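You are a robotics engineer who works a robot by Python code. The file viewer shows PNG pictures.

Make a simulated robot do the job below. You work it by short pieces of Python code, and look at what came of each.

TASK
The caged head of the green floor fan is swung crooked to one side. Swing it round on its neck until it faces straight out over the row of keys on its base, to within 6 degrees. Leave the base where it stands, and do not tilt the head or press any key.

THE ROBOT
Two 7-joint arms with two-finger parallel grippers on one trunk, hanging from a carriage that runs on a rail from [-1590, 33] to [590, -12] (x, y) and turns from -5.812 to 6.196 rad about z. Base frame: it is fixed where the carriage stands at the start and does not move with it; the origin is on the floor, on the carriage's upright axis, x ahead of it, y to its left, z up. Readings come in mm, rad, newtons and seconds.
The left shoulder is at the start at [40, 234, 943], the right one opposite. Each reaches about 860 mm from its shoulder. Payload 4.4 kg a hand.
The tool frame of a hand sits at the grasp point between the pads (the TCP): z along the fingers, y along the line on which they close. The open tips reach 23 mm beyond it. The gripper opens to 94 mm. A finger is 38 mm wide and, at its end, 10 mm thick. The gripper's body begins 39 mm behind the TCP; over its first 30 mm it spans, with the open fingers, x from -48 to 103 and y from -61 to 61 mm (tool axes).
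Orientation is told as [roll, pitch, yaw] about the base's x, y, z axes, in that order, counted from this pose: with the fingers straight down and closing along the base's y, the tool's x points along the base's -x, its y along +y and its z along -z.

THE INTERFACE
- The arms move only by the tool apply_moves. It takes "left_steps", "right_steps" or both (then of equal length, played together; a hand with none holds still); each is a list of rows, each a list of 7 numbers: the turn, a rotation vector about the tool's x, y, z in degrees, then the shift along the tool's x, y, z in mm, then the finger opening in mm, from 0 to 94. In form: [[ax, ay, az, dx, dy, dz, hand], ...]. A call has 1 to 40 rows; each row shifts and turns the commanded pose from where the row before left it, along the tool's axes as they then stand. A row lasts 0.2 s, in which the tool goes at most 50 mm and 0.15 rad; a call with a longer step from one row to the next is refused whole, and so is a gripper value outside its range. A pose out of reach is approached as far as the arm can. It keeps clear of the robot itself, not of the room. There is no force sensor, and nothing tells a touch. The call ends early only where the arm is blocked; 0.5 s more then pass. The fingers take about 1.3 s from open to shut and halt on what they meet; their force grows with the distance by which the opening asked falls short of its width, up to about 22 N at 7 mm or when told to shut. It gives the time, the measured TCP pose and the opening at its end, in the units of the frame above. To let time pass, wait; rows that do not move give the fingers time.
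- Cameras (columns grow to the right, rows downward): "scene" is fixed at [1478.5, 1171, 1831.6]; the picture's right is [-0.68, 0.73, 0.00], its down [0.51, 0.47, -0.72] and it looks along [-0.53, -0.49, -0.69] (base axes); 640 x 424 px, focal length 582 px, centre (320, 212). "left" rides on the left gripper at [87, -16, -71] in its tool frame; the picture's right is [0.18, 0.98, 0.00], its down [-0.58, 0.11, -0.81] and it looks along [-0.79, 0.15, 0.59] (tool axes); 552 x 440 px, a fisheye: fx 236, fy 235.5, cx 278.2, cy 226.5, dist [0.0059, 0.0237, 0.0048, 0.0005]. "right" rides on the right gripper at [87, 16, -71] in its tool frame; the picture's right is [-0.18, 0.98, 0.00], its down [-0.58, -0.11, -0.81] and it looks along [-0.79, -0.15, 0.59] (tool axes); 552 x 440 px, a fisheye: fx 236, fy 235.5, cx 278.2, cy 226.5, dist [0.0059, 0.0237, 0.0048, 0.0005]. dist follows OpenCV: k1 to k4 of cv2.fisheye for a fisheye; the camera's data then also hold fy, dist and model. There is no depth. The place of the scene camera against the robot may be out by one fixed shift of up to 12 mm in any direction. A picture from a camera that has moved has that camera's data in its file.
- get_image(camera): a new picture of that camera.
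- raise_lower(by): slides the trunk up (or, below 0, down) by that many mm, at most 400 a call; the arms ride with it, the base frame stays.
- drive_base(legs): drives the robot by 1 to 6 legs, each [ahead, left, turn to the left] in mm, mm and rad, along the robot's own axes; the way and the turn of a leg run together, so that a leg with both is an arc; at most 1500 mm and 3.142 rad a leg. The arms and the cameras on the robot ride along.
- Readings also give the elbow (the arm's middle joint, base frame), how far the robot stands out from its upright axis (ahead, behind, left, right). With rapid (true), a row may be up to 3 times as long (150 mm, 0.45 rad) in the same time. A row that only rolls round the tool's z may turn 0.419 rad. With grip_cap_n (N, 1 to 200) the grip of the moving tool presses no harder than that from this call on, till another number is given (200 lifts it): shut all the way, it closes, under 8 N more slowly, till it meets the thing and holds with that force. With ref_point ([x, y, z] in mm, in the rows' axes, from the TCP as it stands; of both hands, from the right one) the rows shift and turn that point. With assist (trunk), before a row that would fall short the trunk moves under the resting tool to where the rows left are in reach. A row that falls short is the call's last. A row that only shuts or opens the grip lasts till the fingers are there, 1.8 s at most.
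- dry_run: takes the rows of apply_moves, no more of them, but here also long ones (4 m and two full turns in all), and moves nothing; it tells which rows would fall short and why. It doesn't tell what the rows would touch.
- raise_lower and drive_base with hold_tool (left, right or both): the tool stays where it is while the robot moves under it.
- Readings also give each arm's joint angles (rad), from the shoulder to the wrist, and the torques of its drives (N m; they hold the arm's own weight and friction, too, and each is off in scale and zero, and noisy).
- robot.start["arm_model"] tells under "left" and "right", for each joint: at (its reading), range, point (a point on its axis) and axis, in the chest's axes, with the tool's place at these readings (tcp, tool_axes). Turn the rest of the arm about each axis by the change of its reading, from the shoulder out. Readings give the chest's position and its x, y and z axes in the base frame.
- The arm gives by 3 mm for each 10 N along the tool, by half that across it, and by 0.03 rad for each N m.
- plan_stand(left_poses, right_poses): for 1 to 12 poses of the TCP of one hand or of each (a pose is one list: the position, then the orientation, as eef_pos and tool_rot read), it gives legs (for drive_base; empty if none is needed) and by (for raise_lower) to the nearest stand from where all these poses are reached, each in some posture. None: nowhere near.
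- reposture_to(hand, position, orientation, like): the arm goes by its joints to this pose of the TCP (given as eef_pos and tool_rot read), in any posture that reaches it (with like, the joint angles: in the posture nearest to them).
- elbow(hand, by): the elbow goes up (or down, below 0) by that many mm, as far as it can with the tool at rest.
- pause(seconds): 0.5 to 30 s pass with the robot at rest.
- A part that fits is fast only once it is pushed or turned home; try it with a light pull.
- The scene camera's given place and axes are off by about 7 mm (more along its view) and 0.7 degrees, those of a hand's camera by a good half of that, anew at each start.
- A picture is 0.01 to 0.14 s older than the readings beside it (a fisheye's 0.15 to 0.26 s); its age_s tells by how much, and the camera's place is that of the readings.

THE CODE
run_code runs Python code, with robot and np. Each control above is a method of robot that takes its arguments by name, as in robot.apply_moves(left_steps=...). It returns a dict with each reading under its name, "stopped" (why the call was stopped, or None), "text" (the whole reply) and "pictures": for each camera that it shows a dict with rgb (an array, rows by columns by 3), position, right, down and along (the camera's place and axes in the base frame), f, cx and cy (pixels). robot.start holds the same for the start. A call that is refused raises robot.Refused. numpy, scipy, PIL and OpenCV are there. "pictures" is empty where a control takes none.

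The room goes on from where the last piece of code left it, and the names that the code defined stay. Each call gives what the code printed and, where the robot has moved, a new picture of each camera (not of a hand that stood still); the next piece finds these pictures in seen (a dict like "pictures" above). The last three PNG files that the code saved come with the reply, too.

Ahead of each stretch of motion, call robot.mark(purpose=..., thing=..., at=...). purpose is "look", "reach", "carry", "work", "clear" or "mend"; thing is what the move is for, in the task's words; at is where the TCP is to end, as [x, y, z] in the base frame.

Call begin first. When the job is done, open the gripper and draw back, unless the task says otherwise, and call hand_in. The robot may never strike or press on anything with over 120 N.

Request:
begin()

```text
The code runs in /workdir/runs/start0.
time_s: 0.0
left_eef_pos: [349.8, 357.1, 559.6]
left_tool_rot: [0.001, 0.0, 0.002]
left_grip_width: 93.9
left_joint angles: [-0.075, 0.48, 0.056, 2.119, 0.536, -2.004, 0.22]
left_joint torques: [6.15, 8.61, 5.17, 5.26, -0.08, -0.16, -0.06]
left_elbow: [47.1, 407.7, 613.7]
right_eef_pos: [446.7, -38.8, 591.4]
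right_tool_rot: [0.0, 0.0, 0.0]
right_grip_width: 94.1
right_joint angles: [0.567, 0.183, -0.824, 1.785, 0.581, -2.007, 0.963]
right_joint torques: [17.05, -1.22, 3.19, 6.53, 0.0, 0.28, 0.14]
right_elbow: [260.0, -281.9, 639.4]
trunk travel left (down, up): [-80.0, 690.0]
robot x, y, heading: [-3.3, 2.3, 0.0]
stands out: [501.0, 94.0, 481.0, 350.0]
chest position: [0.0, 0.7, 943.0]
chest axes: [[1.0, 0.0, 0.0], [0.0, 1.0, 0.0], [0.0, 0.0, 1.0]]
at 0 s; pictures: scene, right, left
```

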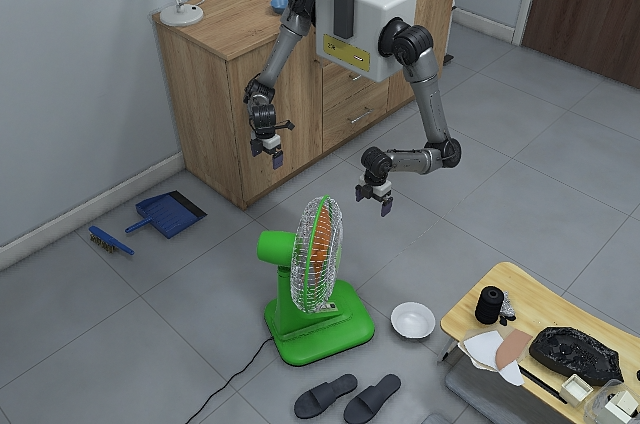

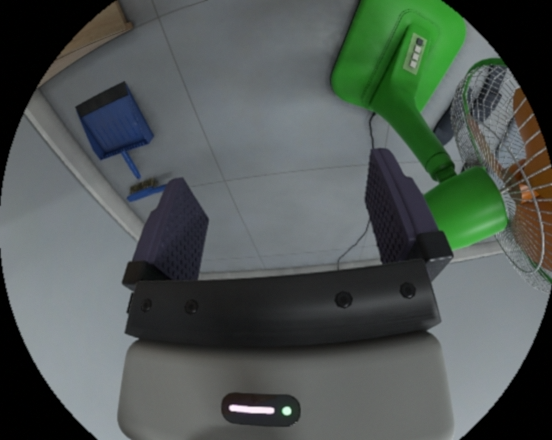

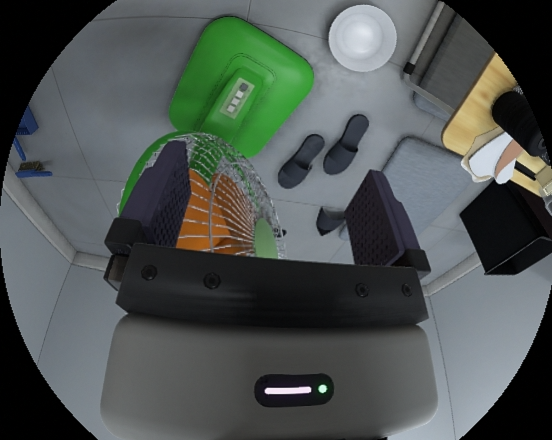

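```python
import cv2, json
from PIL import Image
S=robot.start
print(S.keys())
for k,p in S['pictures'].items():
    print(k,{a:(b if a!='rgb' else b.shape) for a,b in p.items()})
    Image.fromarray(p['rgb']).save(f'{k}0.png')
print(S['arm_model'])
def crop(p,box,s,name):
    im=Image.fromarray(p['rgb']).crop(box); im=im.resize((im.width*s,im.height*s),Image.BICUBIC); im.save(name)
crop(S['pictures']['scene'],(240,180,400,380),5,'a.png')
crop(S['pictures']['left'],(100,0,340,270),4,'b.png')
crop(S['pictures']['right'],(312,0,552,300),4,'c.png')
```

```text
dict_keys(['stopped', 'text', 'time_s', 'left_eef_pos', 'left_tool_rot', 'left_grip_width', 'left_joint angles', 'left_joint torques', 'left_elbow', 'right_eef_pos', 'right_tool_rot', 'right_grip_width', 'right_joint angles', 'right_joint torques', 'right_elbow', 'trunk travel left (down, up)', 'robot x, y, heading', 'stands out', 'chest position', 'chest axes', 'pictures', 'arm_model'])
scene {'position': array([1478.5, 1171. , 1831.6]), 'right': array([-0.6807,  0.7325,  0.    ]), 'down': array([ 0.5056,  0.4698, -0.7237]), 'along': array([-0.5301, -0.4926, -0.6901]), 'f': 582.5, 'cx': 320.0, 'cy': 212.0, 'age_s': 0.016, 'rgb': (424, 640, 3)}
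right {'position': array([360.6, -21.9, 662.5]), 'right': array([1.838e-01, 9.830e-01, 2.000e-04]), 'down': array([ 0.5807, -0.1088,  0.8068]), 'along': array([ 0.793 , -0.1482, -0.5908]), 'f': 236.0, 'cx': 278.2, 'cy': 226.5, 'fy': 235.5, 'dist': array([0.0059, 0.0237, 0.0048, 0.0005]), 'model': 'fisheye', 'age_s': 0.206, 'rgb': (440, 552, 3)}
left {'position': array([264.1, 340.8, 630.2]), 'right': array([-1.832e-01,  9.831e-01,  2.000e-04]), 'down': array([0.5819, 0.1083, 0.806 ]), 'along': array([ 0.7923,  0.1478, -0.5919]), 'f': 236.0, 'cx': 278.2, 'cy': 226.5, 'fy': 235.5, 'dist': array([0.0059, 0.0237, 0.0048, 0.0005]), 'model': 'fisheye', 'age_s': 0.177, 'rgb': (440, 552, 3)}
{'left': {'at': [-0.07557, 0.47909, 0.05655, 2.11831, 0.53529, -2.00294, 0.21904], 'range': [[-1.15192, 2.96706], [-0.40143, 2.56563], [-2.56563, 2.56563], [0.03491, 2.51327], [-2.86234, 2.86234], [-2.00713, 2.00713], [-3.00197, 3.00197]], 'point': [[40.0, 161.4, 0.0], [40.0, 234.3, 0.0], [32.5, 286.1, -99.4], [46.1, 408.6, -332.9], [152.9, 401.2, -313.8], [349.1, 357.5, -221.1], [349.1, 357.5, -276.1]], 'axis': [[0.0, -1.0, 0.0], [0.9971, 0.0, -0.0755], [0.067, -0.461, 0.8849], [0.0216, -0.886, -0.4632], [-0.8866, 0.1972, -0.4184], [-0.2172, -0.9761, 0.0001], [0.0005, 0.0, 1.0]], 'slides': [False, False, False, False, False, False, False], 'tcp': [349.1, 357.5, -383.1], 'tool_axes': [[-1.0, -0.0002, 0.0005], [-0.0002, 1.0, 0.0], [-0.0005, 0.0, -1.0]]}, 'right': {'at': [0.56671, 0.18291, -0.8238, 1.7853, 0.58189, -2.00765, 0.96272], 'range': [[-1.15192, 2.96706], [-0.40143, 2.56563], [-2.56563, 2.56563], [0.03491, 2.51327], [-2.86234, 2.86234], [-2.00713, 2.00713], [-3.00197, 3.00197]], 'point': [[40.0, -161.4, 0.0], [40.0, -234.4, 0.0], [99.3, -254.8, -93.2], [257.9, -279.9, -302.8], [332.2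, -203.2, -282.4], [446.8, -38.6, -188.8], [446.8, -38.6, -243.8]], 'axis': [[0.0, -1.0, 0.0], [-0.8437, 0.0, -0.5369], [0.5279, -0.1819, -0.8296], [0.5527, -0.6681, 0.4982], [0.5177, 0.7437, 0.423], [0.8207, -0.5714, 0.0003], [0.0002, -0.0002, -1.0]], 'slides': [False, False, False, False, False, False, False], 'tcp': [446.8, -38.6, -350.8], 'tool_axes': [[-1.0, 0.0001, -0.0002], [0.0001, 1.0, -0.0002], [0.0002, -0.0002, -1.0]]}}
at 0 s; pictures: a.png, b.png, c.png
```

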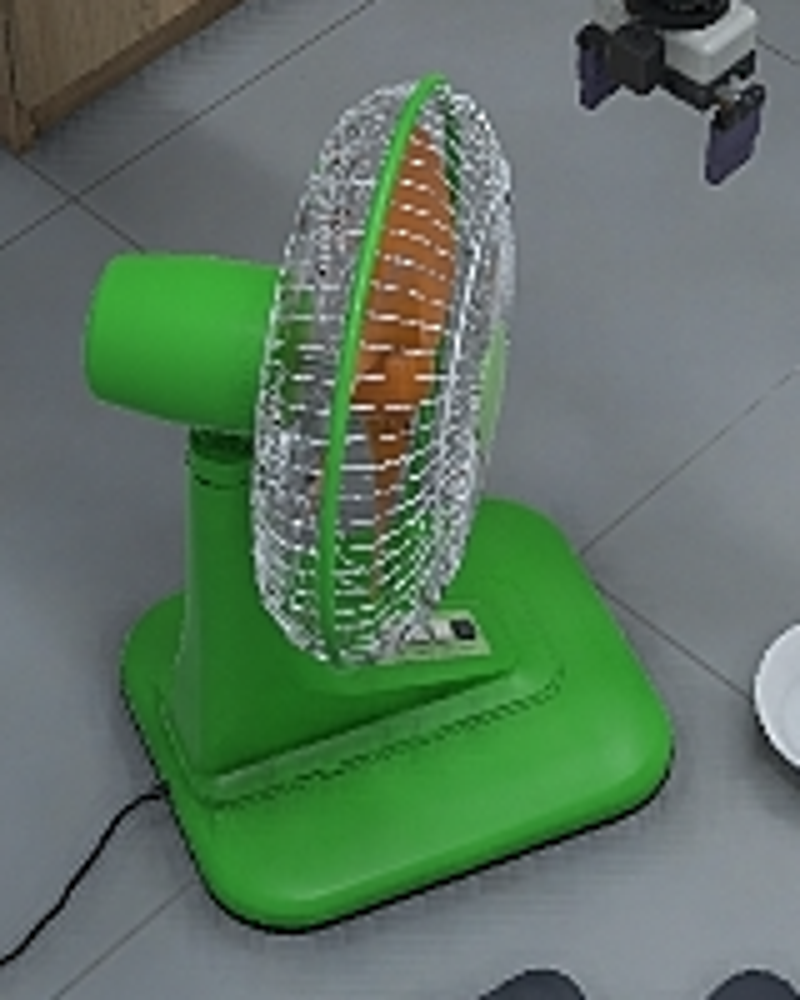

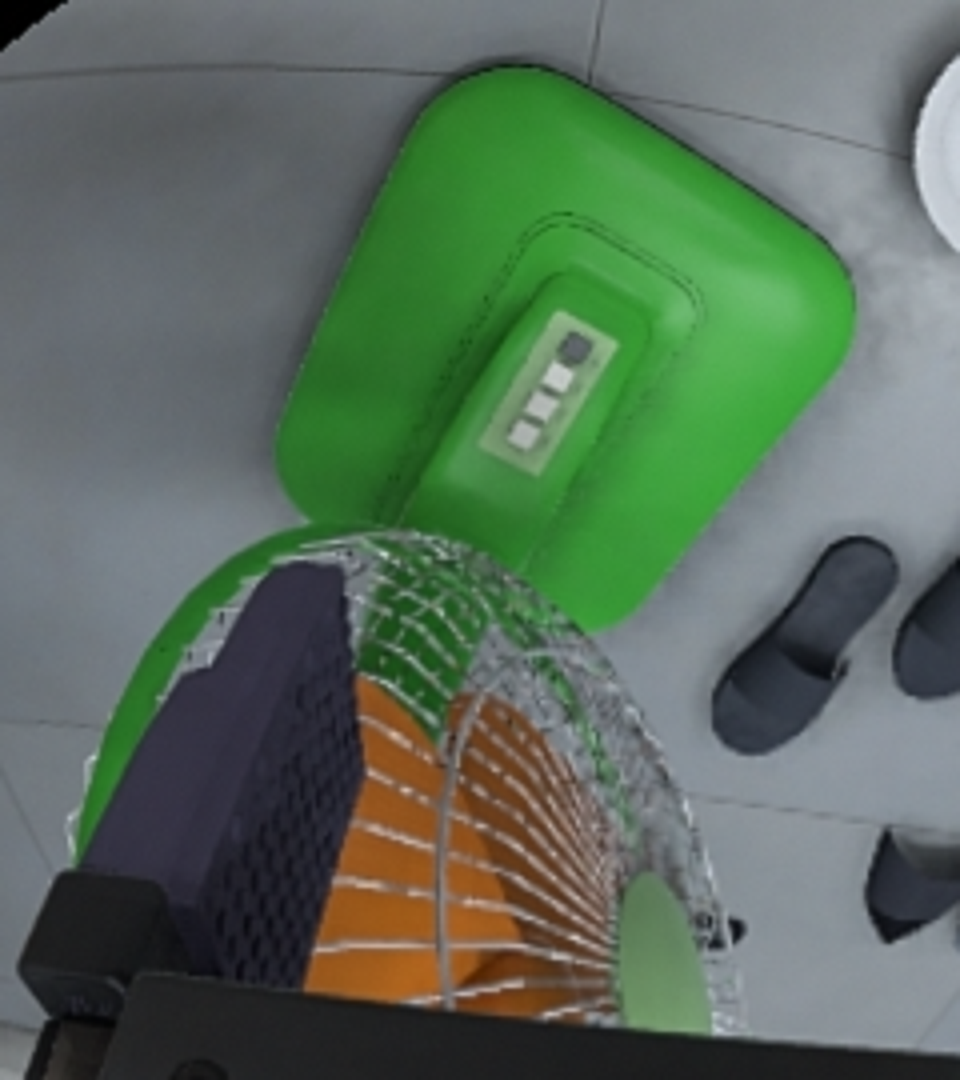

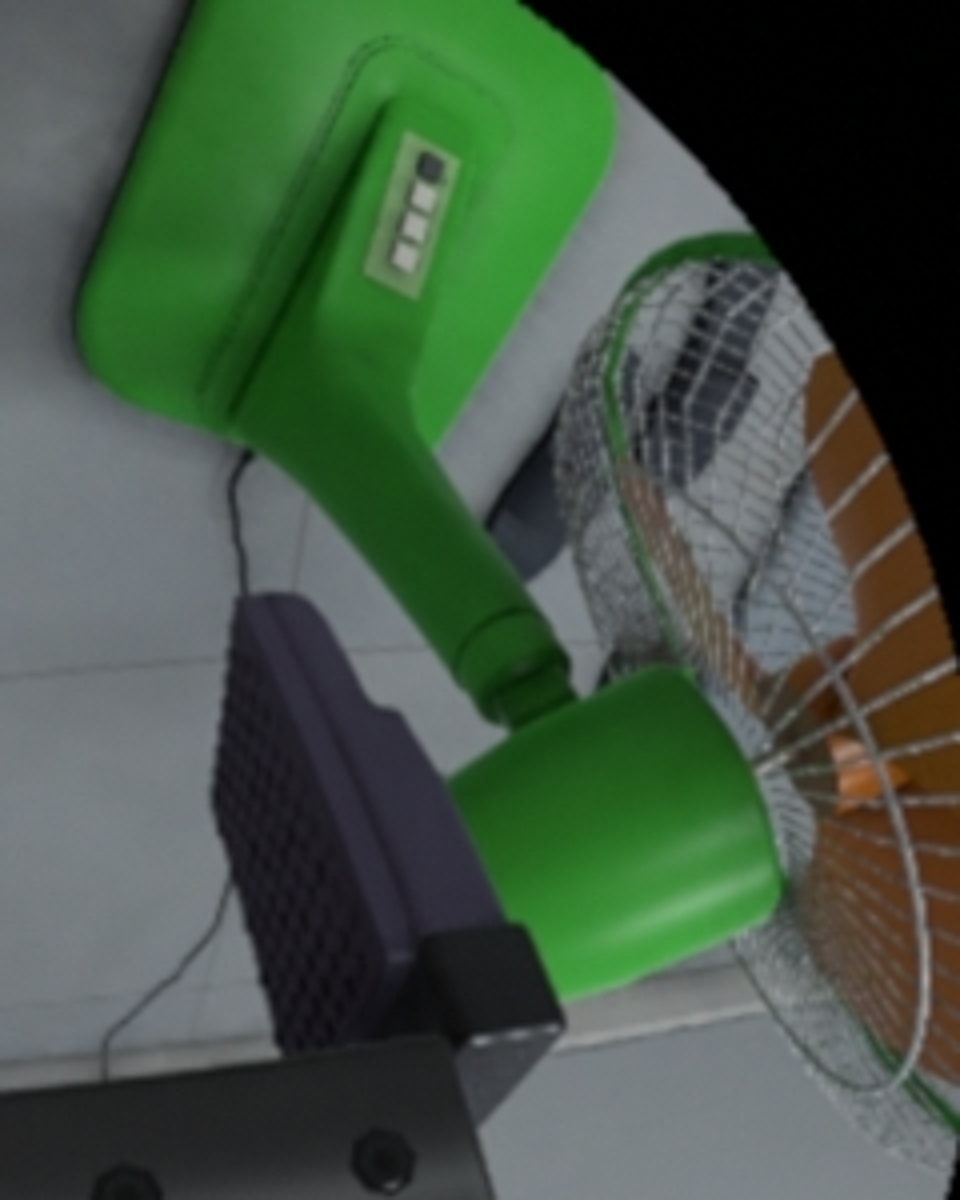

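```python
from scipy.optimize import least_squares
from scipy.spatial.transform import Rotation as Rot
P0=S['pictures']
def camR(p):
    R=np.array([p['right'],p['down'],p['along']],float)
    u,_,vt=np.linalg.svd(R); return u@vt
def proj(p,X):
    X=np.asarray(X,float); c=(X-p['position'])@camR(p).T
    if p.get('model')=='fisheye':
        r=np.hypot(c[...,0],c[...,1])+1e-12; th=np.arctan2(r,c[...,2]); k=p['dist']
        td=th*(1+k[0]*th**2+k[1]*th**4+k[2]*th**6+k[3]*th**8)
        return np.stack([p['cx']+p['f']*td*c[...,0]/r,p['cy']+p['fy']*td*c[...,1]/r],-1)
    return np.stack([p['cx']+p['f']*c[...,0]/c[...,2],p['cy']+p['f']*c[...,1]/c[...,2]],-1)
def ray(p,uv):
    u,v=uv
    if p.get('model')=='fisheye':
        x=(u-p['cx'])/p['f']; y=(v-p['cy'])/p['fy']; td=np.hypot(x,y); th=td;k=p['dist']
        for i in range(30):
            g=th*(1+k[0]*th**2+k[1]*th**4+k[2]*th**6+k[3]*th**8)-td
            th-=g/(1+3*k[0]*th**2+5*k[1]*th**4+7*k[2]*th**6+9*k[3]*th**8)
        d=np.array([np.sin(th)*x/td,np.sin(th)*y/td,np.cos(th)])
    else:
        d=np.array([(u-p['cx'])/p['f'],(v-p['cy'])/p['f'],1]); d/=np.linalg.norm(d)
    return camR(p).T@d
def tri(obs):
    A=np.zeros((3,3));b=np.zeros(3)
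    for p,uv in obs:
        d=ray(p,uv);M=np.eye(3)-np.outer(d,d);A+=M;b+=M@p['position']
    X=np.linalg.solve(A,b)
    return X.round(1),[ (proj(p,X)-uv).round(1) for p,uv in obs]
def onz(p,uv,z):
    d=ray(p,uv);return p['position']+d*(z-p['position'][2])/d[2]
A=lambda x,y:(240+(x+.5)/5-.5,180+(y+.5)/5-.5)
B=lambda x,y:(100+(x+.5)/4-.5,(y+.5)/4-.5)
C=lambda x,y:(312+(x+.5)/4-.5,(y+.5)/4-.5)
sc,l,r=P0['scene'],P0['left'],P0['right']
print('dark key',tri([(sc,A(463,628)),(l,B(575,347)),(r,C(431,166))]))
print('dark key',tri([(l,B(575,347)),(r,C(431,166))]))
print('last key',tri([(l,B(523,434)),(r,C(404,257))]))
for a,b in [((557,311),(407,131)),((618,343),(460,159)),((539,476),(416,300)),((478,444),(364,273))]:
    print('panel',tri([(l,B(*a)),(r,C(*b))]))
print('neck',tri([(sc,A(222,445)),(r,C(530,690))]))
print('badge',tri([(sc,A(492,390)),(l,B(665,975))]))
def topview(p,z,name=None,x0=300,x1=900,y0=-50,y1=550,s=1.5):
    xs=np.arange(x1,x0,-1/s); ys=np.arange(y1,y0,-1/s)
    X,Y=np.meshgrid(xs,ys,indexing='ij')
    uv=proj(p,np.stack([X,Y,np.full_like(X,z)],-1)).astype(np.float32)
    im=cv2.remap(p['rgb'],uv[...,0],uv[...,1],cv2.INTER_CUBIC)
    if name: Image.fromarray(im).save(name)
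    return im
topview(sc,10,'a.png');topview(l,10,'b.png');topview(r,10,'c.png')
```

```text
dark key (array([471.9, 296.9,  80.2]), [array([-0.2,  0.1]), array([-0. ,  0.3]), array([ 0.1, -0.4])])
dark key (array([472.5, 297. ,  79. ]), [array([0. , 0.3]), array([-0.1, -0.3])])
last key (array([525.4, 273.4, 100.1]), [array([0.1, 0.5]), array([-0.2, -0.5])])
panel (array([453.4, 283.3,  70.8]), [array([0. , 0.2]), array([-0.1, -0.2])])
panel (array([469. , 321.3,  70.9]), [array([0. , 0.1]), array([-0. , -0.1])])
panel (array([553.6, 285.3, 100. ]), [array([0.1, 0.5]), array([-0.2, -0.5])])
panel (array([535.3, 246.6, 101.3]), [array([0.1, 0.7]), array([-0.2, -0.7])])
neck (array([637.5, 230. , 376.3]), [array([0.4, 0. ]), array([-0.6,  0.5])])
badge (array([537.2, 374.2, 457.5]), [array([0.1, 0. ]), array([-0.2,  0.1])])
at 0 s; pictures: a.png, b.png, c.png
```

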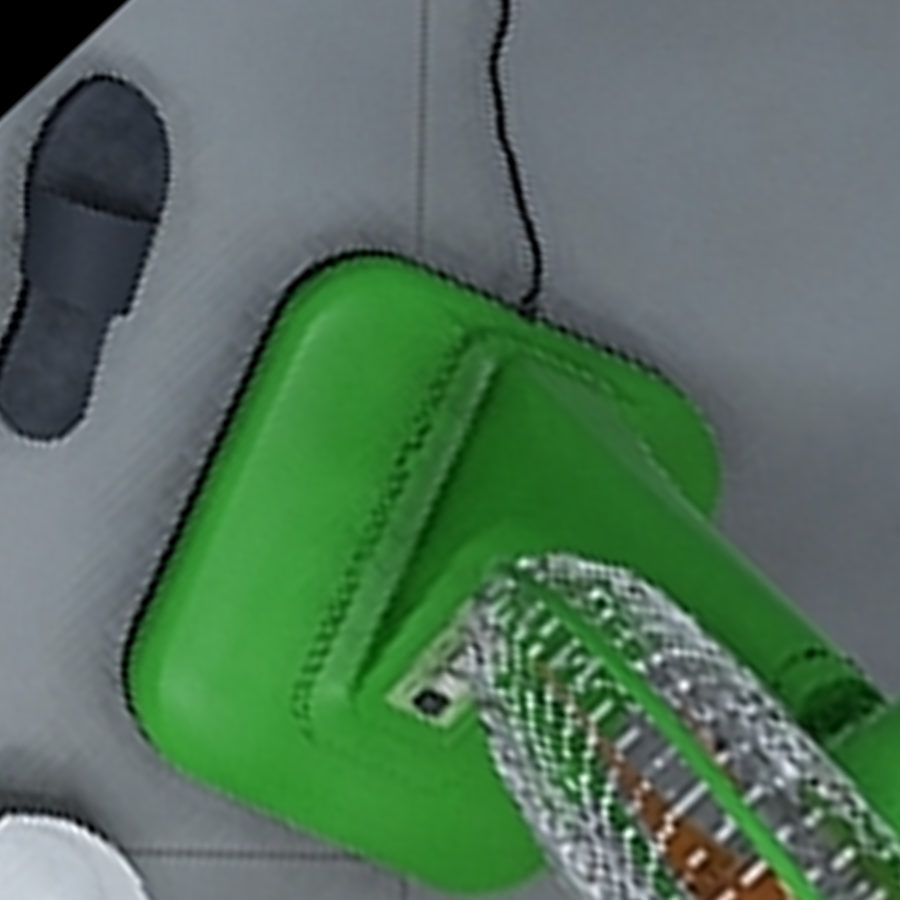

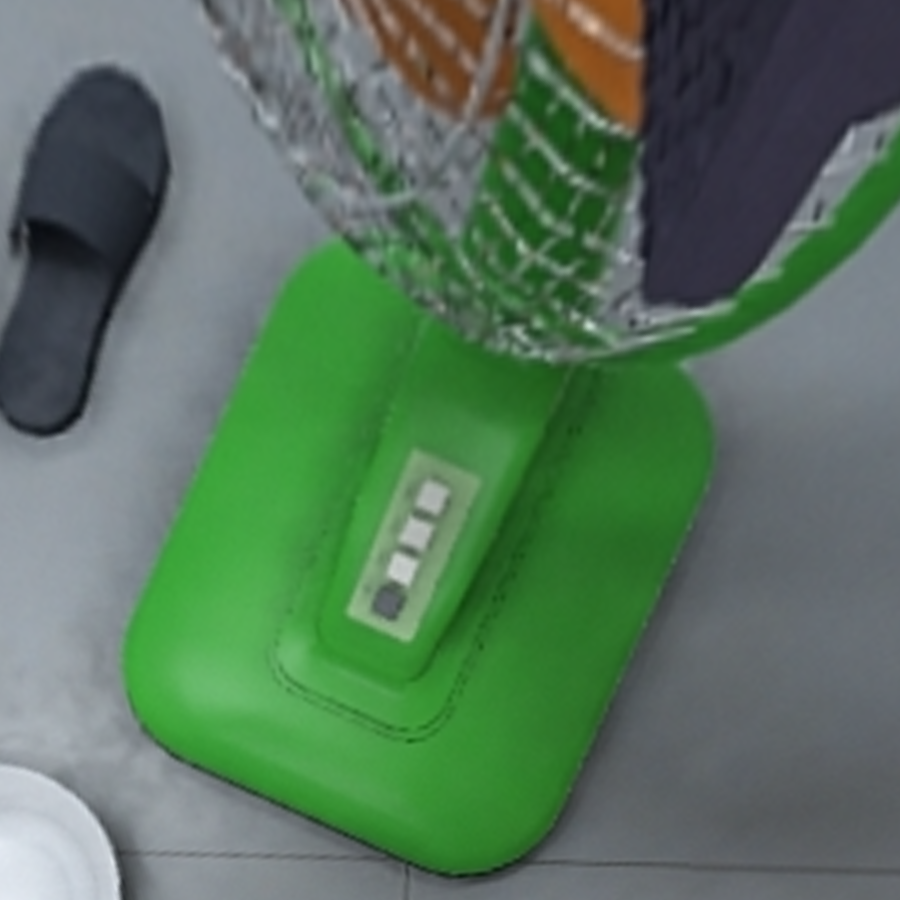

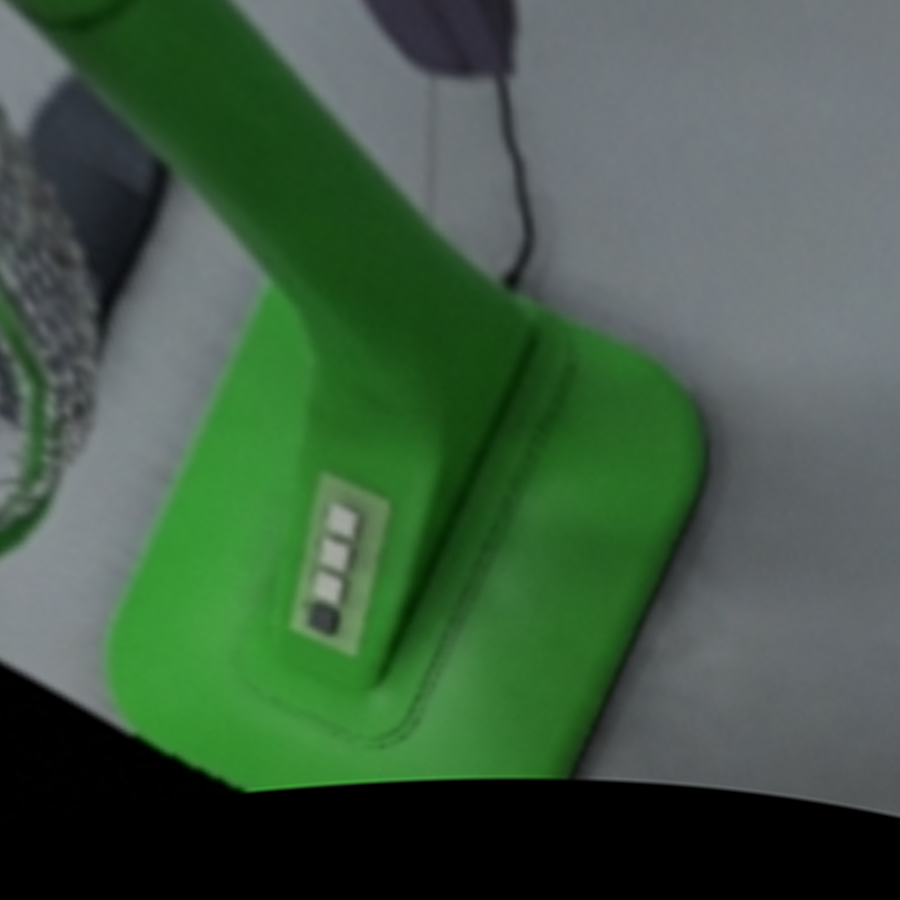

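```python
ringA=[(432,80),(408,115),(385,180),(366,250),(350,330),(339,410),(330,500),(326,570),(328,630),(338,660),(452,120),(457,160)]
ringB=[(85,830),(110,740),(150,660),(200,595),(260,550),(320,530),(560,690),(600,770),(625,830)]
ringC=[(760,245),(700,245),(650,268),(620,320),(609,380),(616,450),(640,540),(670,620),(880,1055),(950,1120)]
obs=[(sc,A(*q)) for q in ringA]+[(l,B(*q)) for q in ringB]+[(r,C(*q)) for q in ringC]
def ringpts(x,n=720):
    c=x[:3];yaw,tilt,R=x[3:6]
    f=np.array([np.cos(yaw)*np.cos(tilt),np.sin(yaw)*np.cos(tilt),np.sin(tilt)]); s=np.array([-np.sin(yaw),np.cos(yaw),0]);u=np.cross(f,s)
    t=np.linspace(0,2*np.pi,n)[:,None]
    return c+R*(np.cos(t)*s+np.sin(t)*u)
def pdist(q,uv):
    a=q[:-1];d=q[1:]-a;t=np.clip(((uv-a)*d).sum(1)/((d*d).sum(1)+1e-12),0,1)
    return np.min(np.linalg.norm(a+t[:,None]*d-uv,axis=1))
def res(x,obs):
    X=ringpts(x); cache={}
    out=[]
    for p,uv in obs:
        if id(p) not in cache: cache[id(p)]=proj(p,X)
        out.append(pdist(cache[id(p)],np.array(uv)))
    return np.array(out)
f=least_squares(res,[570,325,455,np.radians(125),0,190],args=(obs,),loss='soft_l1',x_scale=[10,10,10,.05,.05,10])
x0=f.x;print(x0[:3],np.degrees(x0[3:5]),x0[5],res(x0,obs).round(1))
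def overlay(p,curves,box,s,name):
    im=Image.fromarray(p['rgb']).crop(box); im=np.array(im.resize((im.width*s,im.height*s),Image.BICUBIC))
    for X,col in curves:
        uv=(proj(p,X)-box[:2]+.5)*s-.5
        for q in uv.reshape(-1,2): 
            if np.all(np.abs(q)<1e5): cv2.circle(im,(int(round(q[0])),int(round(q[1]))),1,col,-1)
    Image.fromarray(im).save(name)
nk=np.array([637.5,230])
ax=np.array([[*nk,z] for z in range(0,600,5)])
cur=[(ringpts(x0,200),(255,0,0)),(ax,(255,255,0))]
overlay(sc,cur,(240,180,400,380),5,'a.png');overlay(l,cur,(100,0,340,270),4,'b.png');overlay(r,cur,(312,0,552,300),4,'c.png')
```

```text
[571.85726282 321.04958636 465.58976201] [1.20452387e+02 1.12587030e-01] 184.8840644706284 [0.  0.  0.  0.2 0.2 0.2 0.3 0.3 0.1 0.1 0.2 0.8 0.2 0.1 0.  0.5 1.1 1.9
 0.5 0.3 0.3 2.  1.3 0.5 0.4 0.5 0.5 0.1 1.  1.6 0.4]
at 0 s; pictures: a.png, b.png, c.png
```

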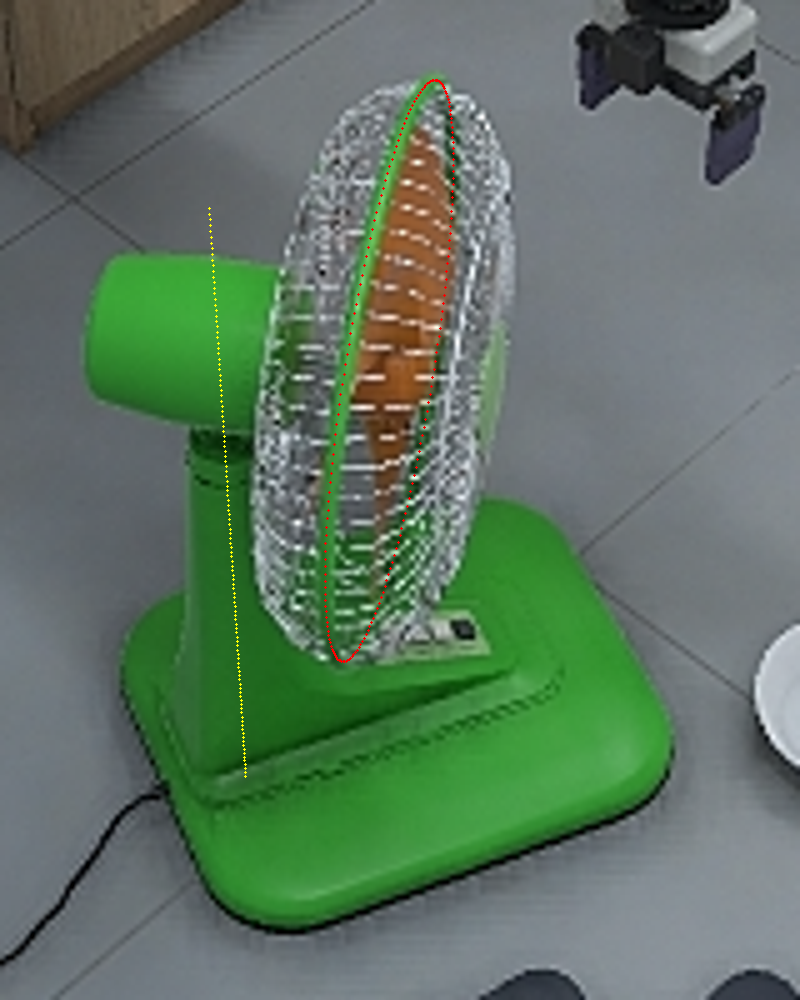

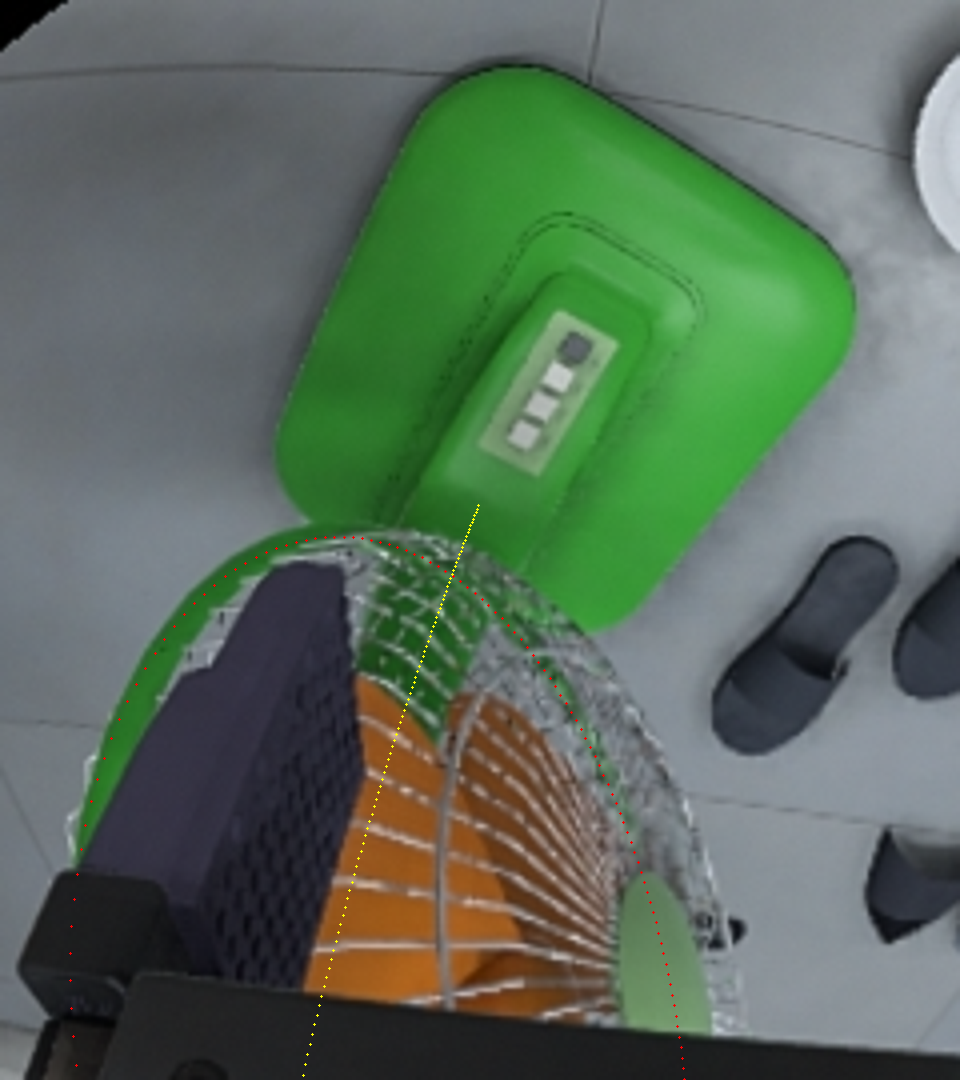

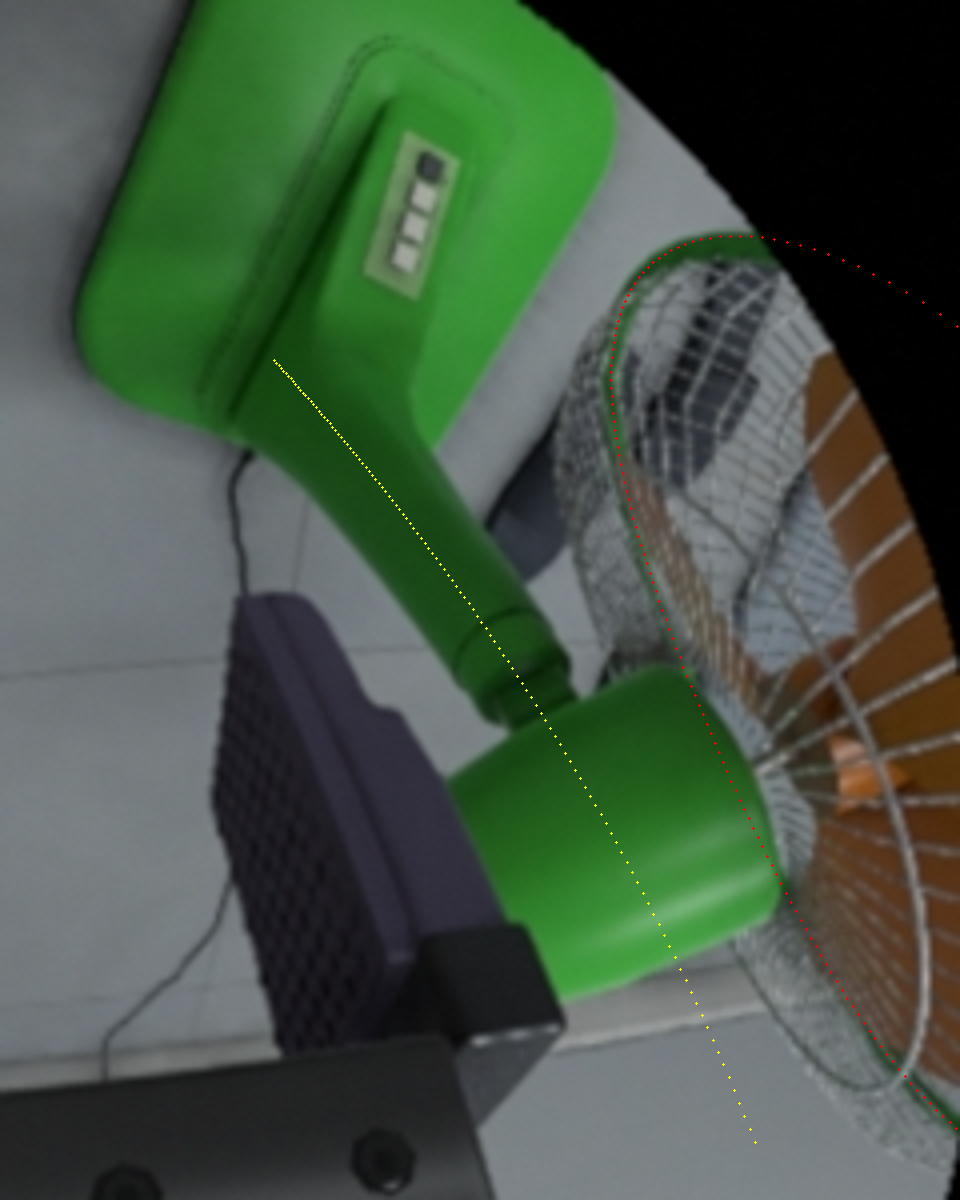

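```python
c0=x0[:3];yaw0=x0[3]
fv=np.array([np.cos(yaw0),np.sin(yaw0),0]);sv=np.array([-np.sin(yaw0),np.cos(yaw0),0]);up=np.array([0,0,1.])
def ringat(off,R,n=720): 
    return ringpts(np.r_[c0+off*fv,yaw0,0,R],n)
def fitring(ob,g):
    def rs(y):
        X=ringat(*y); return np.array([pdist(proj(p,X),np.array(uv)) for p,uv in ob])
    f=least_squares(rs,g); return f.x.round(1),rs(f.x).round(1)
print('front wire',fitring([(l,B(*q)) for q in [(447,990),(441,900),(443,830),(452,765),(472,705),(500,670),(540,652)]],[50,120]))
print('rear wire',fitring([(r,C(*q)) for q in [(690,500),(760,570),(830,670),(880,770),(915,880),(926,970),(910,1070),(865,1088),(800,1045),(745,960)]],[-50,120]))
print('badge',fitring([(l,B(*q)) for q in [(645,872),(622,910),(618,970),(625,1020),(680,905),(700,960),(711,1020)]]+[(sc,A(*q)) for q in [(500,328),(508,360),(485,455),(478,410)]],[60,40]))
# silhouette carving of the profile
silA=[(470,92),(495,125),(510,180),(514,250),(508,340),(495,440),(478,520),(455,590),(420,635),(380,660),(385,88),(350,110),(320,160),(290,235),(270,320),(256,420),(252,500),(258,575),(280,625),(310,652)]
silB=[(420,533),(480,552),(540,592),(600,655),(650,725),(690,800),(720,890),(738,980)]
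silC=[(590,340),(562,400),(556,460),(570,550),(595,630)]
import matplotlib; matplotlib.use('Agg')
import matplotlib.pyplot as plt
plt.figure(figsize=(8,9))
for p,T,pts,col in [(sc,A,silA,'r'),(l,B,silB,'b'),(r,C,silC,'g')]:
    for q in pts:
        d=ray(p,T(*q)); t=np.linspace(50,2300,5000)[:,None]; X=p['position']+t*d-c0
        plt.plot(X@fv,np.hypot(X@sv,X[:,2]),col,lw=.6)
plt.xlim(-100,100);plt.ylim(0,220);plt.gca().set_aspect('equal');plt.grid();plt.savefig('a.png')
# neck: column edges
def vplane(p,uv):
    d=ray(p,uv); n=np.array([-d[1],d[0]]);n/=np.linalg.norm(n); return n,n@p['position'][:2]
for nm,p,uv in [('sL',sc,A(187,462)),('r1',r,C(456,675)),('r2',r,C(548,632)),('r3',r,C(485,715)),('r4',r,C(570,665))]:
    n,k=vplane(p,uv); print(nm,n.round(3),k.round(1),[round(n@np.array(q)-k,1) for q in [(637.5,230),(626.6,228.2),(632,227)]])
crop(sc,(260,240,320,300),12,'b.png');crop(r,(410,135,475,200),12,'c.png')
```

```text
front wire (array([ 56.3, 124.3]), array([0.4, 0.4, 0.1, 0.4, 0.8, 0.1, 0.4]))
rear wire (array([-57.9, 128.5]), array([1. , 1.2, 0.9, 0.2, 0.5, 0.8, 1.9, 0.3, 0.3, 1.1]))
badge (array([65. , 43.8]), array([0.3, 0.5, 0.1, 0.1, 0.1, 0.3, 0.5, 0.2, 0.5, 0.3, 0.9]))
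Traceback (most recent call last):
  File "code4", line 16, in <module>
    import matplotlib; matplotlib.use('Agg')
    ^^^^^^^^^^^^^^^^^
ModuleNotFoundError: No module named 'matplotlib'
at 0 s; pictures: none, as the robot has not moved
```

```python
im=np.full((900,800,3),255,np.uint8)
tp=lambda a,b:(int(400+a*4),int(880-b*4))
for v in range(-100,101,10): cv2.line(im,tp(v,0),tp(v,220),(220,220,220) if v%50 else (150,150,150),1); 
for v in range(0,221,10): cv2.line(im,tp(-100,v),tp(100,v),(220,220,220) if v%50 else (150,150,150),1); cv2.putText(im,str(v),tp(-98,v),0,.4,(0,0,0))
for p,T,pts,col in [(sc,A,silA,(255,0,0)),(l,B,silB,(0,0,255)),(r,C,silC,(0,160,0))]:
    for q in pts:
        d=ray(p,T(*q)); t=np.linspace(50,2300,1500)[:,None]; X=p['position']+t*d-c0
        pp=np.array([tp(a,b) for a,b in zip(X@fv,np.hypot(X@sv,X[:,2]))],np.int32)
        cv2.polylines(im,[pp],False,col,1,cv2.LINE_AA)
Image.fromarray(im).save('a.png')
def vplane(p,uv):
    d=ray(p,uv); n=np.array([-d[1],d[0]]);n/=np.linalg.norm(n); return n,n@p['position'][:2]
for nm,p,uv in [('sL',sc,A(187,462)),('r1',r,C(456,675)),('r2',r,C(548,632)),('r3',r,C(485,715)),('r4',r,C(570,665))]:
    n,k=vplane(p,uv); print(nm,n.round(3),k.round(1),[round(n@np.array(q)-k,1) for q in [(637.5,230),(626.6,228.2),(632,227)]])
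crop(sc,(260,240,320,300),12,'b.png');crop(r,(410,135,475,200),12,'c.png')
```

```text
sL [ 0.759 -0.651] 359.0 [np.float64(-25.2), np.float64(-32.3), np.float64(-27.4)]
r1 [-0.621  0.784] -241.2 [np.float64(25.3), np.float64(30.7), np.float64(26.4)]
r2 [-0.719  0.695] -274.6 [np.float64(-24.2), np.float64(-17.6), np.float64(-22.3)]
r3 [-0.626  0.78 ] -242.8 [np.float64(23.1), np.float64(28.6), np.float64(24.2)]
r4 [-0.718  0.696] -274.3 [np.float64(-23.6), np.float64(-17.1), np.float64(-21.8)]
at 0 s; pictures: a.png, b.png, c.png
```

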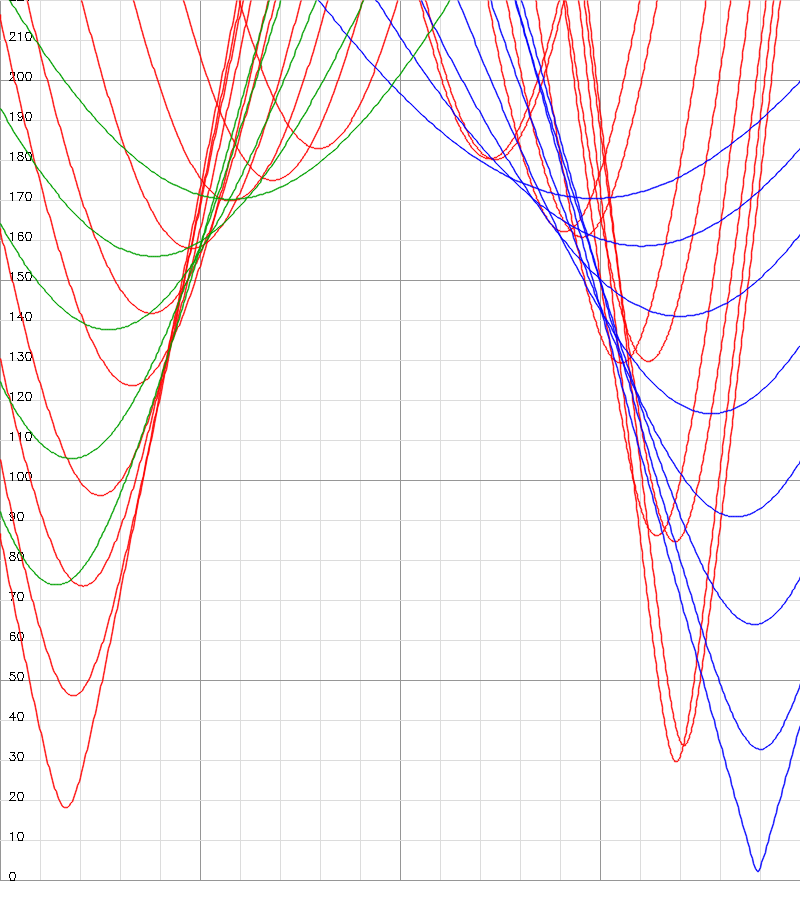

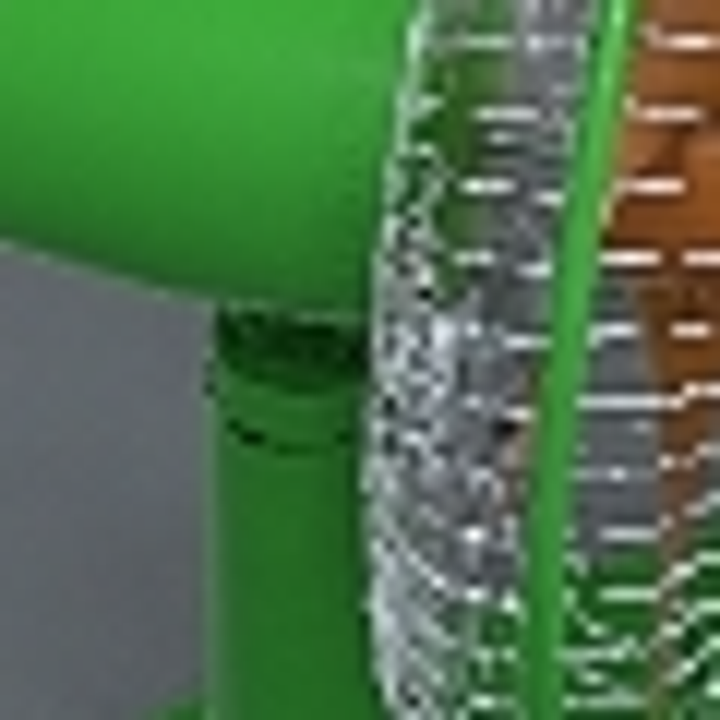

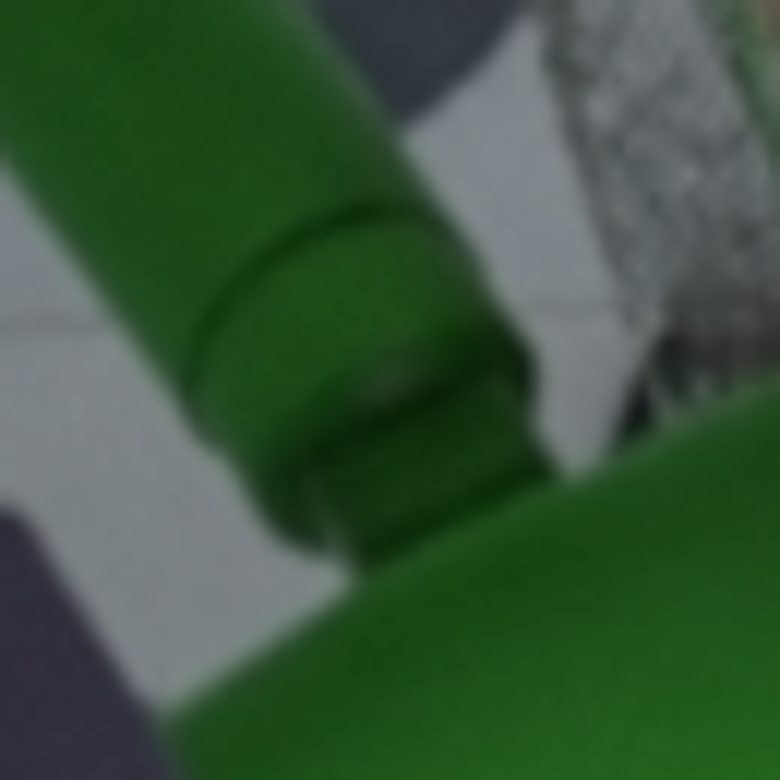

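```python
R0=np.diag([-1.,1,-1])
def Rof(rpy): return Rot.from_euler('xyz',rpy).as_matrix()@R0
def Rz(a): return Rot.from_euler('z',a,degrees=True).as_matrix()
def rows_from(p,R,poses):
    rows=[]
    for q,Q,g in poses:
        rows.append([*np.degrees(Rot.from_matrix(R.T@Q).as_rotvec()),*(R.T@(q-p)),g]); p,R=q,Q
    return [[float(v) for v in w] for w in rows]
neck=np.array([632.,225,0])
pS=np.array(S['left_eef_pos']);RS=Rof(S['left_tool_rot'])
Rc=Rof(np.radians([0,-60,-47.5]))
print(Rc.round(3))
contact=c0+56*fv+130*sv; contact[2]=440
pc=contact-Rc@np.array([-14,0,23.])
hd=np.array([np.cos(np.radians(-47.5)),np.sin(np.radians(-47.5)),0])
def arc(p,R,a): return neck+Rz(a)@(p-neck),Rz(a)@R
ppre,Rpre=arc(pc,Rc,-7)
print(contact,pc,ppre)
def ease(n): t=np.arange(1,n+1)/n; return (1-np.cos(np.pi*t))/2
def line(p,R,q,Q,n,g):
    rv=Rot.from_matrix(R.T@Q).as_rotvec()
    return [(p+(q-p)*e,R@Rot.from_rotvec(rv*e).as_matrix(),g) for e in ease(n)]
app=line(pS,RS,ppre,Rpre,16,0)
prof=np.array([(65,0),(65,44),(57,125),(51,150),(46,160),(37,170),(24,181),(0,190)])
pl=np.vstack([prof,prof[::-1]*[-1,1]]).astype(np.float32)
def clear(p,R,g,a=0):
    box=lambda xs,ys,zs:[(x,y,z) for x in np.linspace(*xs,5) for y in np.linspace(*ys,5) for z in np.linspace(*zs,3)]
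    out=[]
    for pts in [box((-19,19),(-g/2-12,g/2+12),(-39,23)),box((-48,103),(-61,61),(-69,-39)),box((-55,120),(-61,61),(-170,-69))]:
        X=p+np.array(pts)@R.T; X=neck+(X-neck)@Rz(-a).T-c0
        out.append(round(min(-cv2.pointPolygonTest(pl,(float(u),float(v)),True) for u,v in zip(X@fv,np.hypot(X@sv,X[:,2]))),0))
    return out
for i,(p,R,g) in enumerate(app): print(i,p.round(),clear(p,R,max(0,94-max(0,(i*.2-.7))*72)))
print(clear(pc,Rc,0))
sw=[(*arc(pc,Rc,-7+42.5*e),0) for e in ease(20)]
rows=rows_from(pS,RS,app+sw)
print(np.abs(np.array(rows)).max(0))
print(robot.dry_run(left_steps=rows)['text'])
```

```text
[[-0.338  0.737  0.585]
 [ 0.369  0.676 -0.639]
 [-0.866  0.    -0.5  ]]
[431.40863961 303.43753822 440.        ] [413.22270766 323.28400036 439.37564435] [426.83124701 349.21365129 439.37564435]
0 [351. 357. 558.] [53.0, 50.0, 60.0]
1 [353. 357. 555.] [51.0, 49.0, 60.0]
2 [356. 356. 549.] [48.0, 48.0, 60.0]
3 [361. 356. 542.] [44.0, 48.0, 61.0]
4 [367. 355. 533.] [40.0, 47.0, 62.0]
5 [374. 355. 522.] [36.0, 47.0, 64.0]
6 [381. 354. 511.] [33.0, 47.0, 64.0]
7 [388. 353. 499.] [29.0, 47.0, 64.0]
8 [396. 352. 488.] [26.0, 46.0, 65.0]
9 [403. 352. 476.] [23.0, 46.0, 66.0]
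10 [410. 351. 466.] [19.0, 47.0, 68.0]
11 [416. 350. 457.] [16.0, 49.0, 70.0]
12 [420. 350. 450.] [13.0, 49.0, 71.0]
13 [424. 350. 444.] [11.0, 49.0, 72.0]
14 [426. 349. 441.] [10.0, 49.0, 73.0]
15 [427. 349. 439.] [10.0, 49.0, 73.0]
[-2.0, 38.0, 62.0]
[ 2.87886969  5.38931357  4.81458619  4.48608522 12.61274132 13.35201447
  0.        ]
every row is in reach
at 0 s; pictures: scene
```

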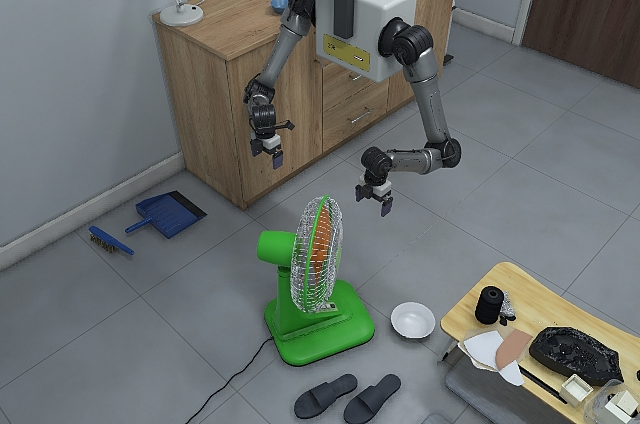

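```python
ppre,Rpre=arc(pc,Rc,-3); ppre=ppre-14*hd
print(ppre,clear(ppre,Rpre,0))
app=line(pS,RS,ppre,Rpre,15,0)
rows=rows_from(pS,RS,app)
print(max(np.linalg.norm(w[:3]) for w in rows))
robot.mark(purpose='reach',thing='caged head of the green floor fan',at=[float(v) for v in ppre])
o=robot.apply_moves(left_steps=rows)
print(o['text'])
```

```text
[409.20805857 344.92110706 439.37564435] [17.0, 56.0, 80.0]
8.04491577839613
time_s: 3.5
left_eef_pos: [407.7, 346.1, 439.7]
left_tool_rot: [-0.003, -1.052, -0.876]
left_grip_width: 0.2
left_joint angles: [-0.19, 0.506, 0.047, 1.518, 1.597, -0.929, -1.445]
left_joint torques: [5.29, 9.74, 5.71, 5.6, 0.38, -0.04, -0.02]
left_elbow: [7.9, 417.1, 616.5]
right_eef_pos: [446.6, -38.7, 591.4]
right_tool_rot: [0.0, 0.0, 0.0]
right_grip_width: 94.1
right_joint angles: [0.567, 0.183, -0.824, 1.785, 0.583, -2.009, 0.963]
right_joint torques: [17.14, -1.69, 3.09, 6.55, 0.0, 0.26, 0.11]
right_elbow: [260.0, -281.9, 639.4]
left joints allow a turn about the tool's z of: [1.571, -5.061]
trunk travel left (down, up): [-80.0, 690.0]
robot x, y, heading: [-3.3, 2.3, 0.0]
stands out: [501.0, 94.0, 520.0, 350.0]
chest position: [-0.1, 0.8, 942.5]
chest axes: [[1.0, 0.0, -0.0001], [0.0, 1.0, 0.0001], [0.0001, -0.0001, 1.0]]
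at 4 s; pictures: scene, left
```

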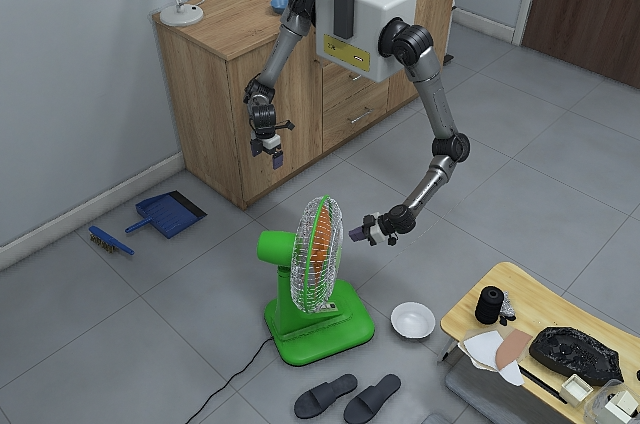

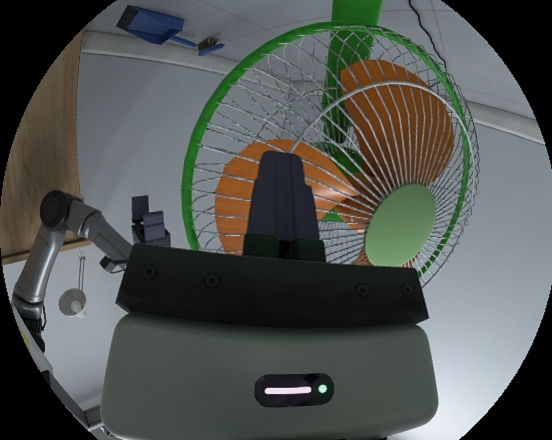

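```python
l1=seen['left'];sc1=seen['scene']
cur=[(ringat(0,185,300),(255,0,0)),(ringat(56.3,124.3,200),(0,255,255)),(ringat(65,43.8,100),(0,0,255)),(np.array([[*neck[:2],z] for z in range(0,600,5)]),(255,255,0)),(contact[None],(255,0,255))]
overlay(l1,cur,(170,0,500,300),3,'a.png')
```

```text
at 4 s; pictures: a.png
```

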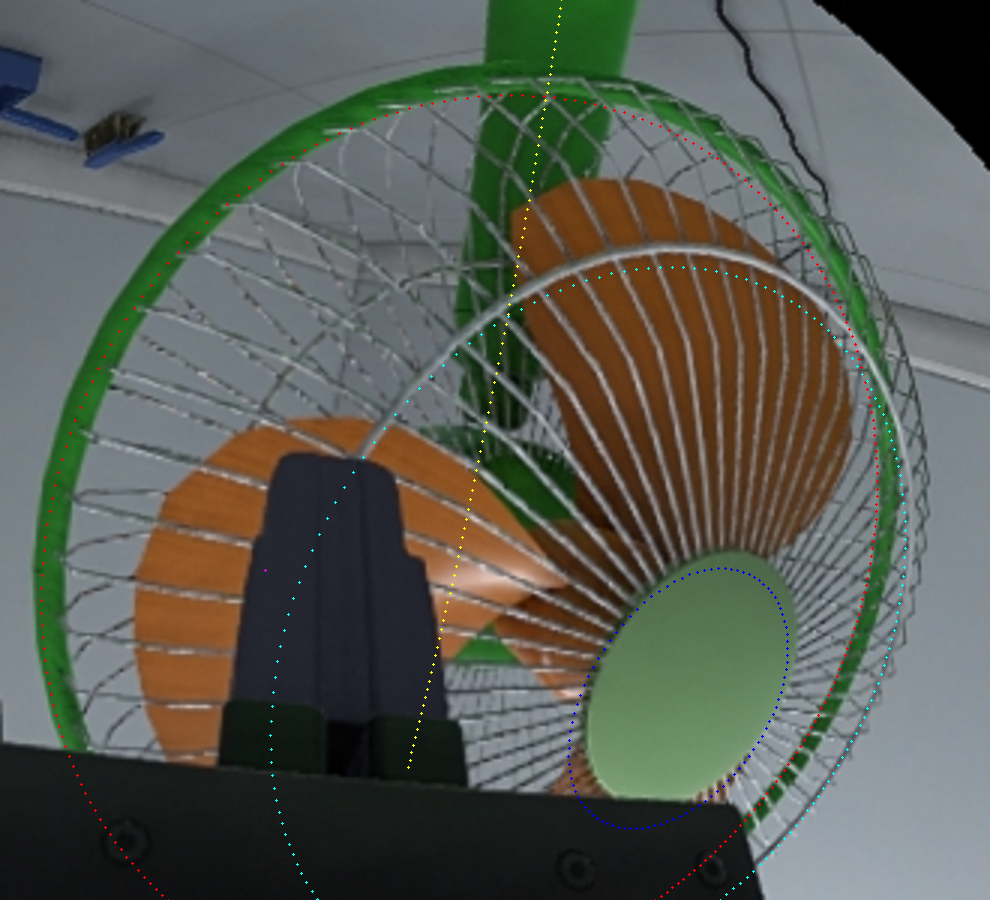

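```python
D=lambda x,y:(170+(x+.5)/3-.5,(y+.5)/3-.5)
ringD=[(70,735),(53,640),(50,560),(60,460),(90,370),(140,285),(200,215),(280,152),(380,100),(470,76),(660,105),(750,160),(820,240),(865,330),(887,450),(885,540),(860,650),(820,735),(770,800)]
wireD=[(365,450),(410,385),(470,328),(540,282),(610,255),(680,247),(750,262),(820,300),(870,365),(898,440)]
wireB=[(447,990),(441,900),(443,830),(452,765),(472,705),(500,670),(540,652)]
badD=[(587,720),(597,665),(630,605),(690,562),(735,550),(780,572),(797,630),(785,700),(745,765),(605,780)]
badB=[(645,872),(622,910),(618,970),(625,1020),(680,905),(700,960),(711,1020)]
def res3(x,o1,o2,o3):
    f=np.array([np.cos(x[3])*np.cos(x[4]),np.sin(x[3])*np.cos(x[4]),np.sin(x[4])])
    return np.r_[res(x[:6],o1),res(np.r_[x[:3]+f*x[6],x[3:5],x[7]],o2) if o2 else [],res(np.r_[x[:3]+f*x[8],x[3:5],x[9]],o3) if o3 else []]
o1=obs+[(l1,D(*q)) for q in ringD];o2=[(l1,D(*q)) for q in wireD]+[(l,B(*q)) for q in wireB];o3=[(l1,D(*q)) for q in badD]+[(l,B(*q)) for q in badB]
for nm,oo in [('all',o1),('hands',[q for q in o1 if q[0] is not sc])]:
    f=least_squares(res3,np.r_[x0,56,124,65,44],args=(oo,o2,o3),loss='soft_l1',x_scale=[10,10,10,.05,.05,10,10,10,10,10])
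    x=f.x;print(nm,x[:3].round(1),np.degrees(x[3:5]).round(1),x[5:].round(1),np.abs(f.fun).mean(),np.abs(f.fun).max())
    if nm=='all': x1=x
```

```text
all [576.1 323.2 460.3] [120.9  -0.3] [188.6  54.2 125.5  63.6  43.6] 0.8232253493661882 3.7685427943505974
hands [576.5 323.1 460.2] [121.   -0.4] [188.9  54.2 125.5  63.7  43.4] 0.8251756517524063 4.1573918666969565
at 4 s; pictures: none, as the robot has not moved
```

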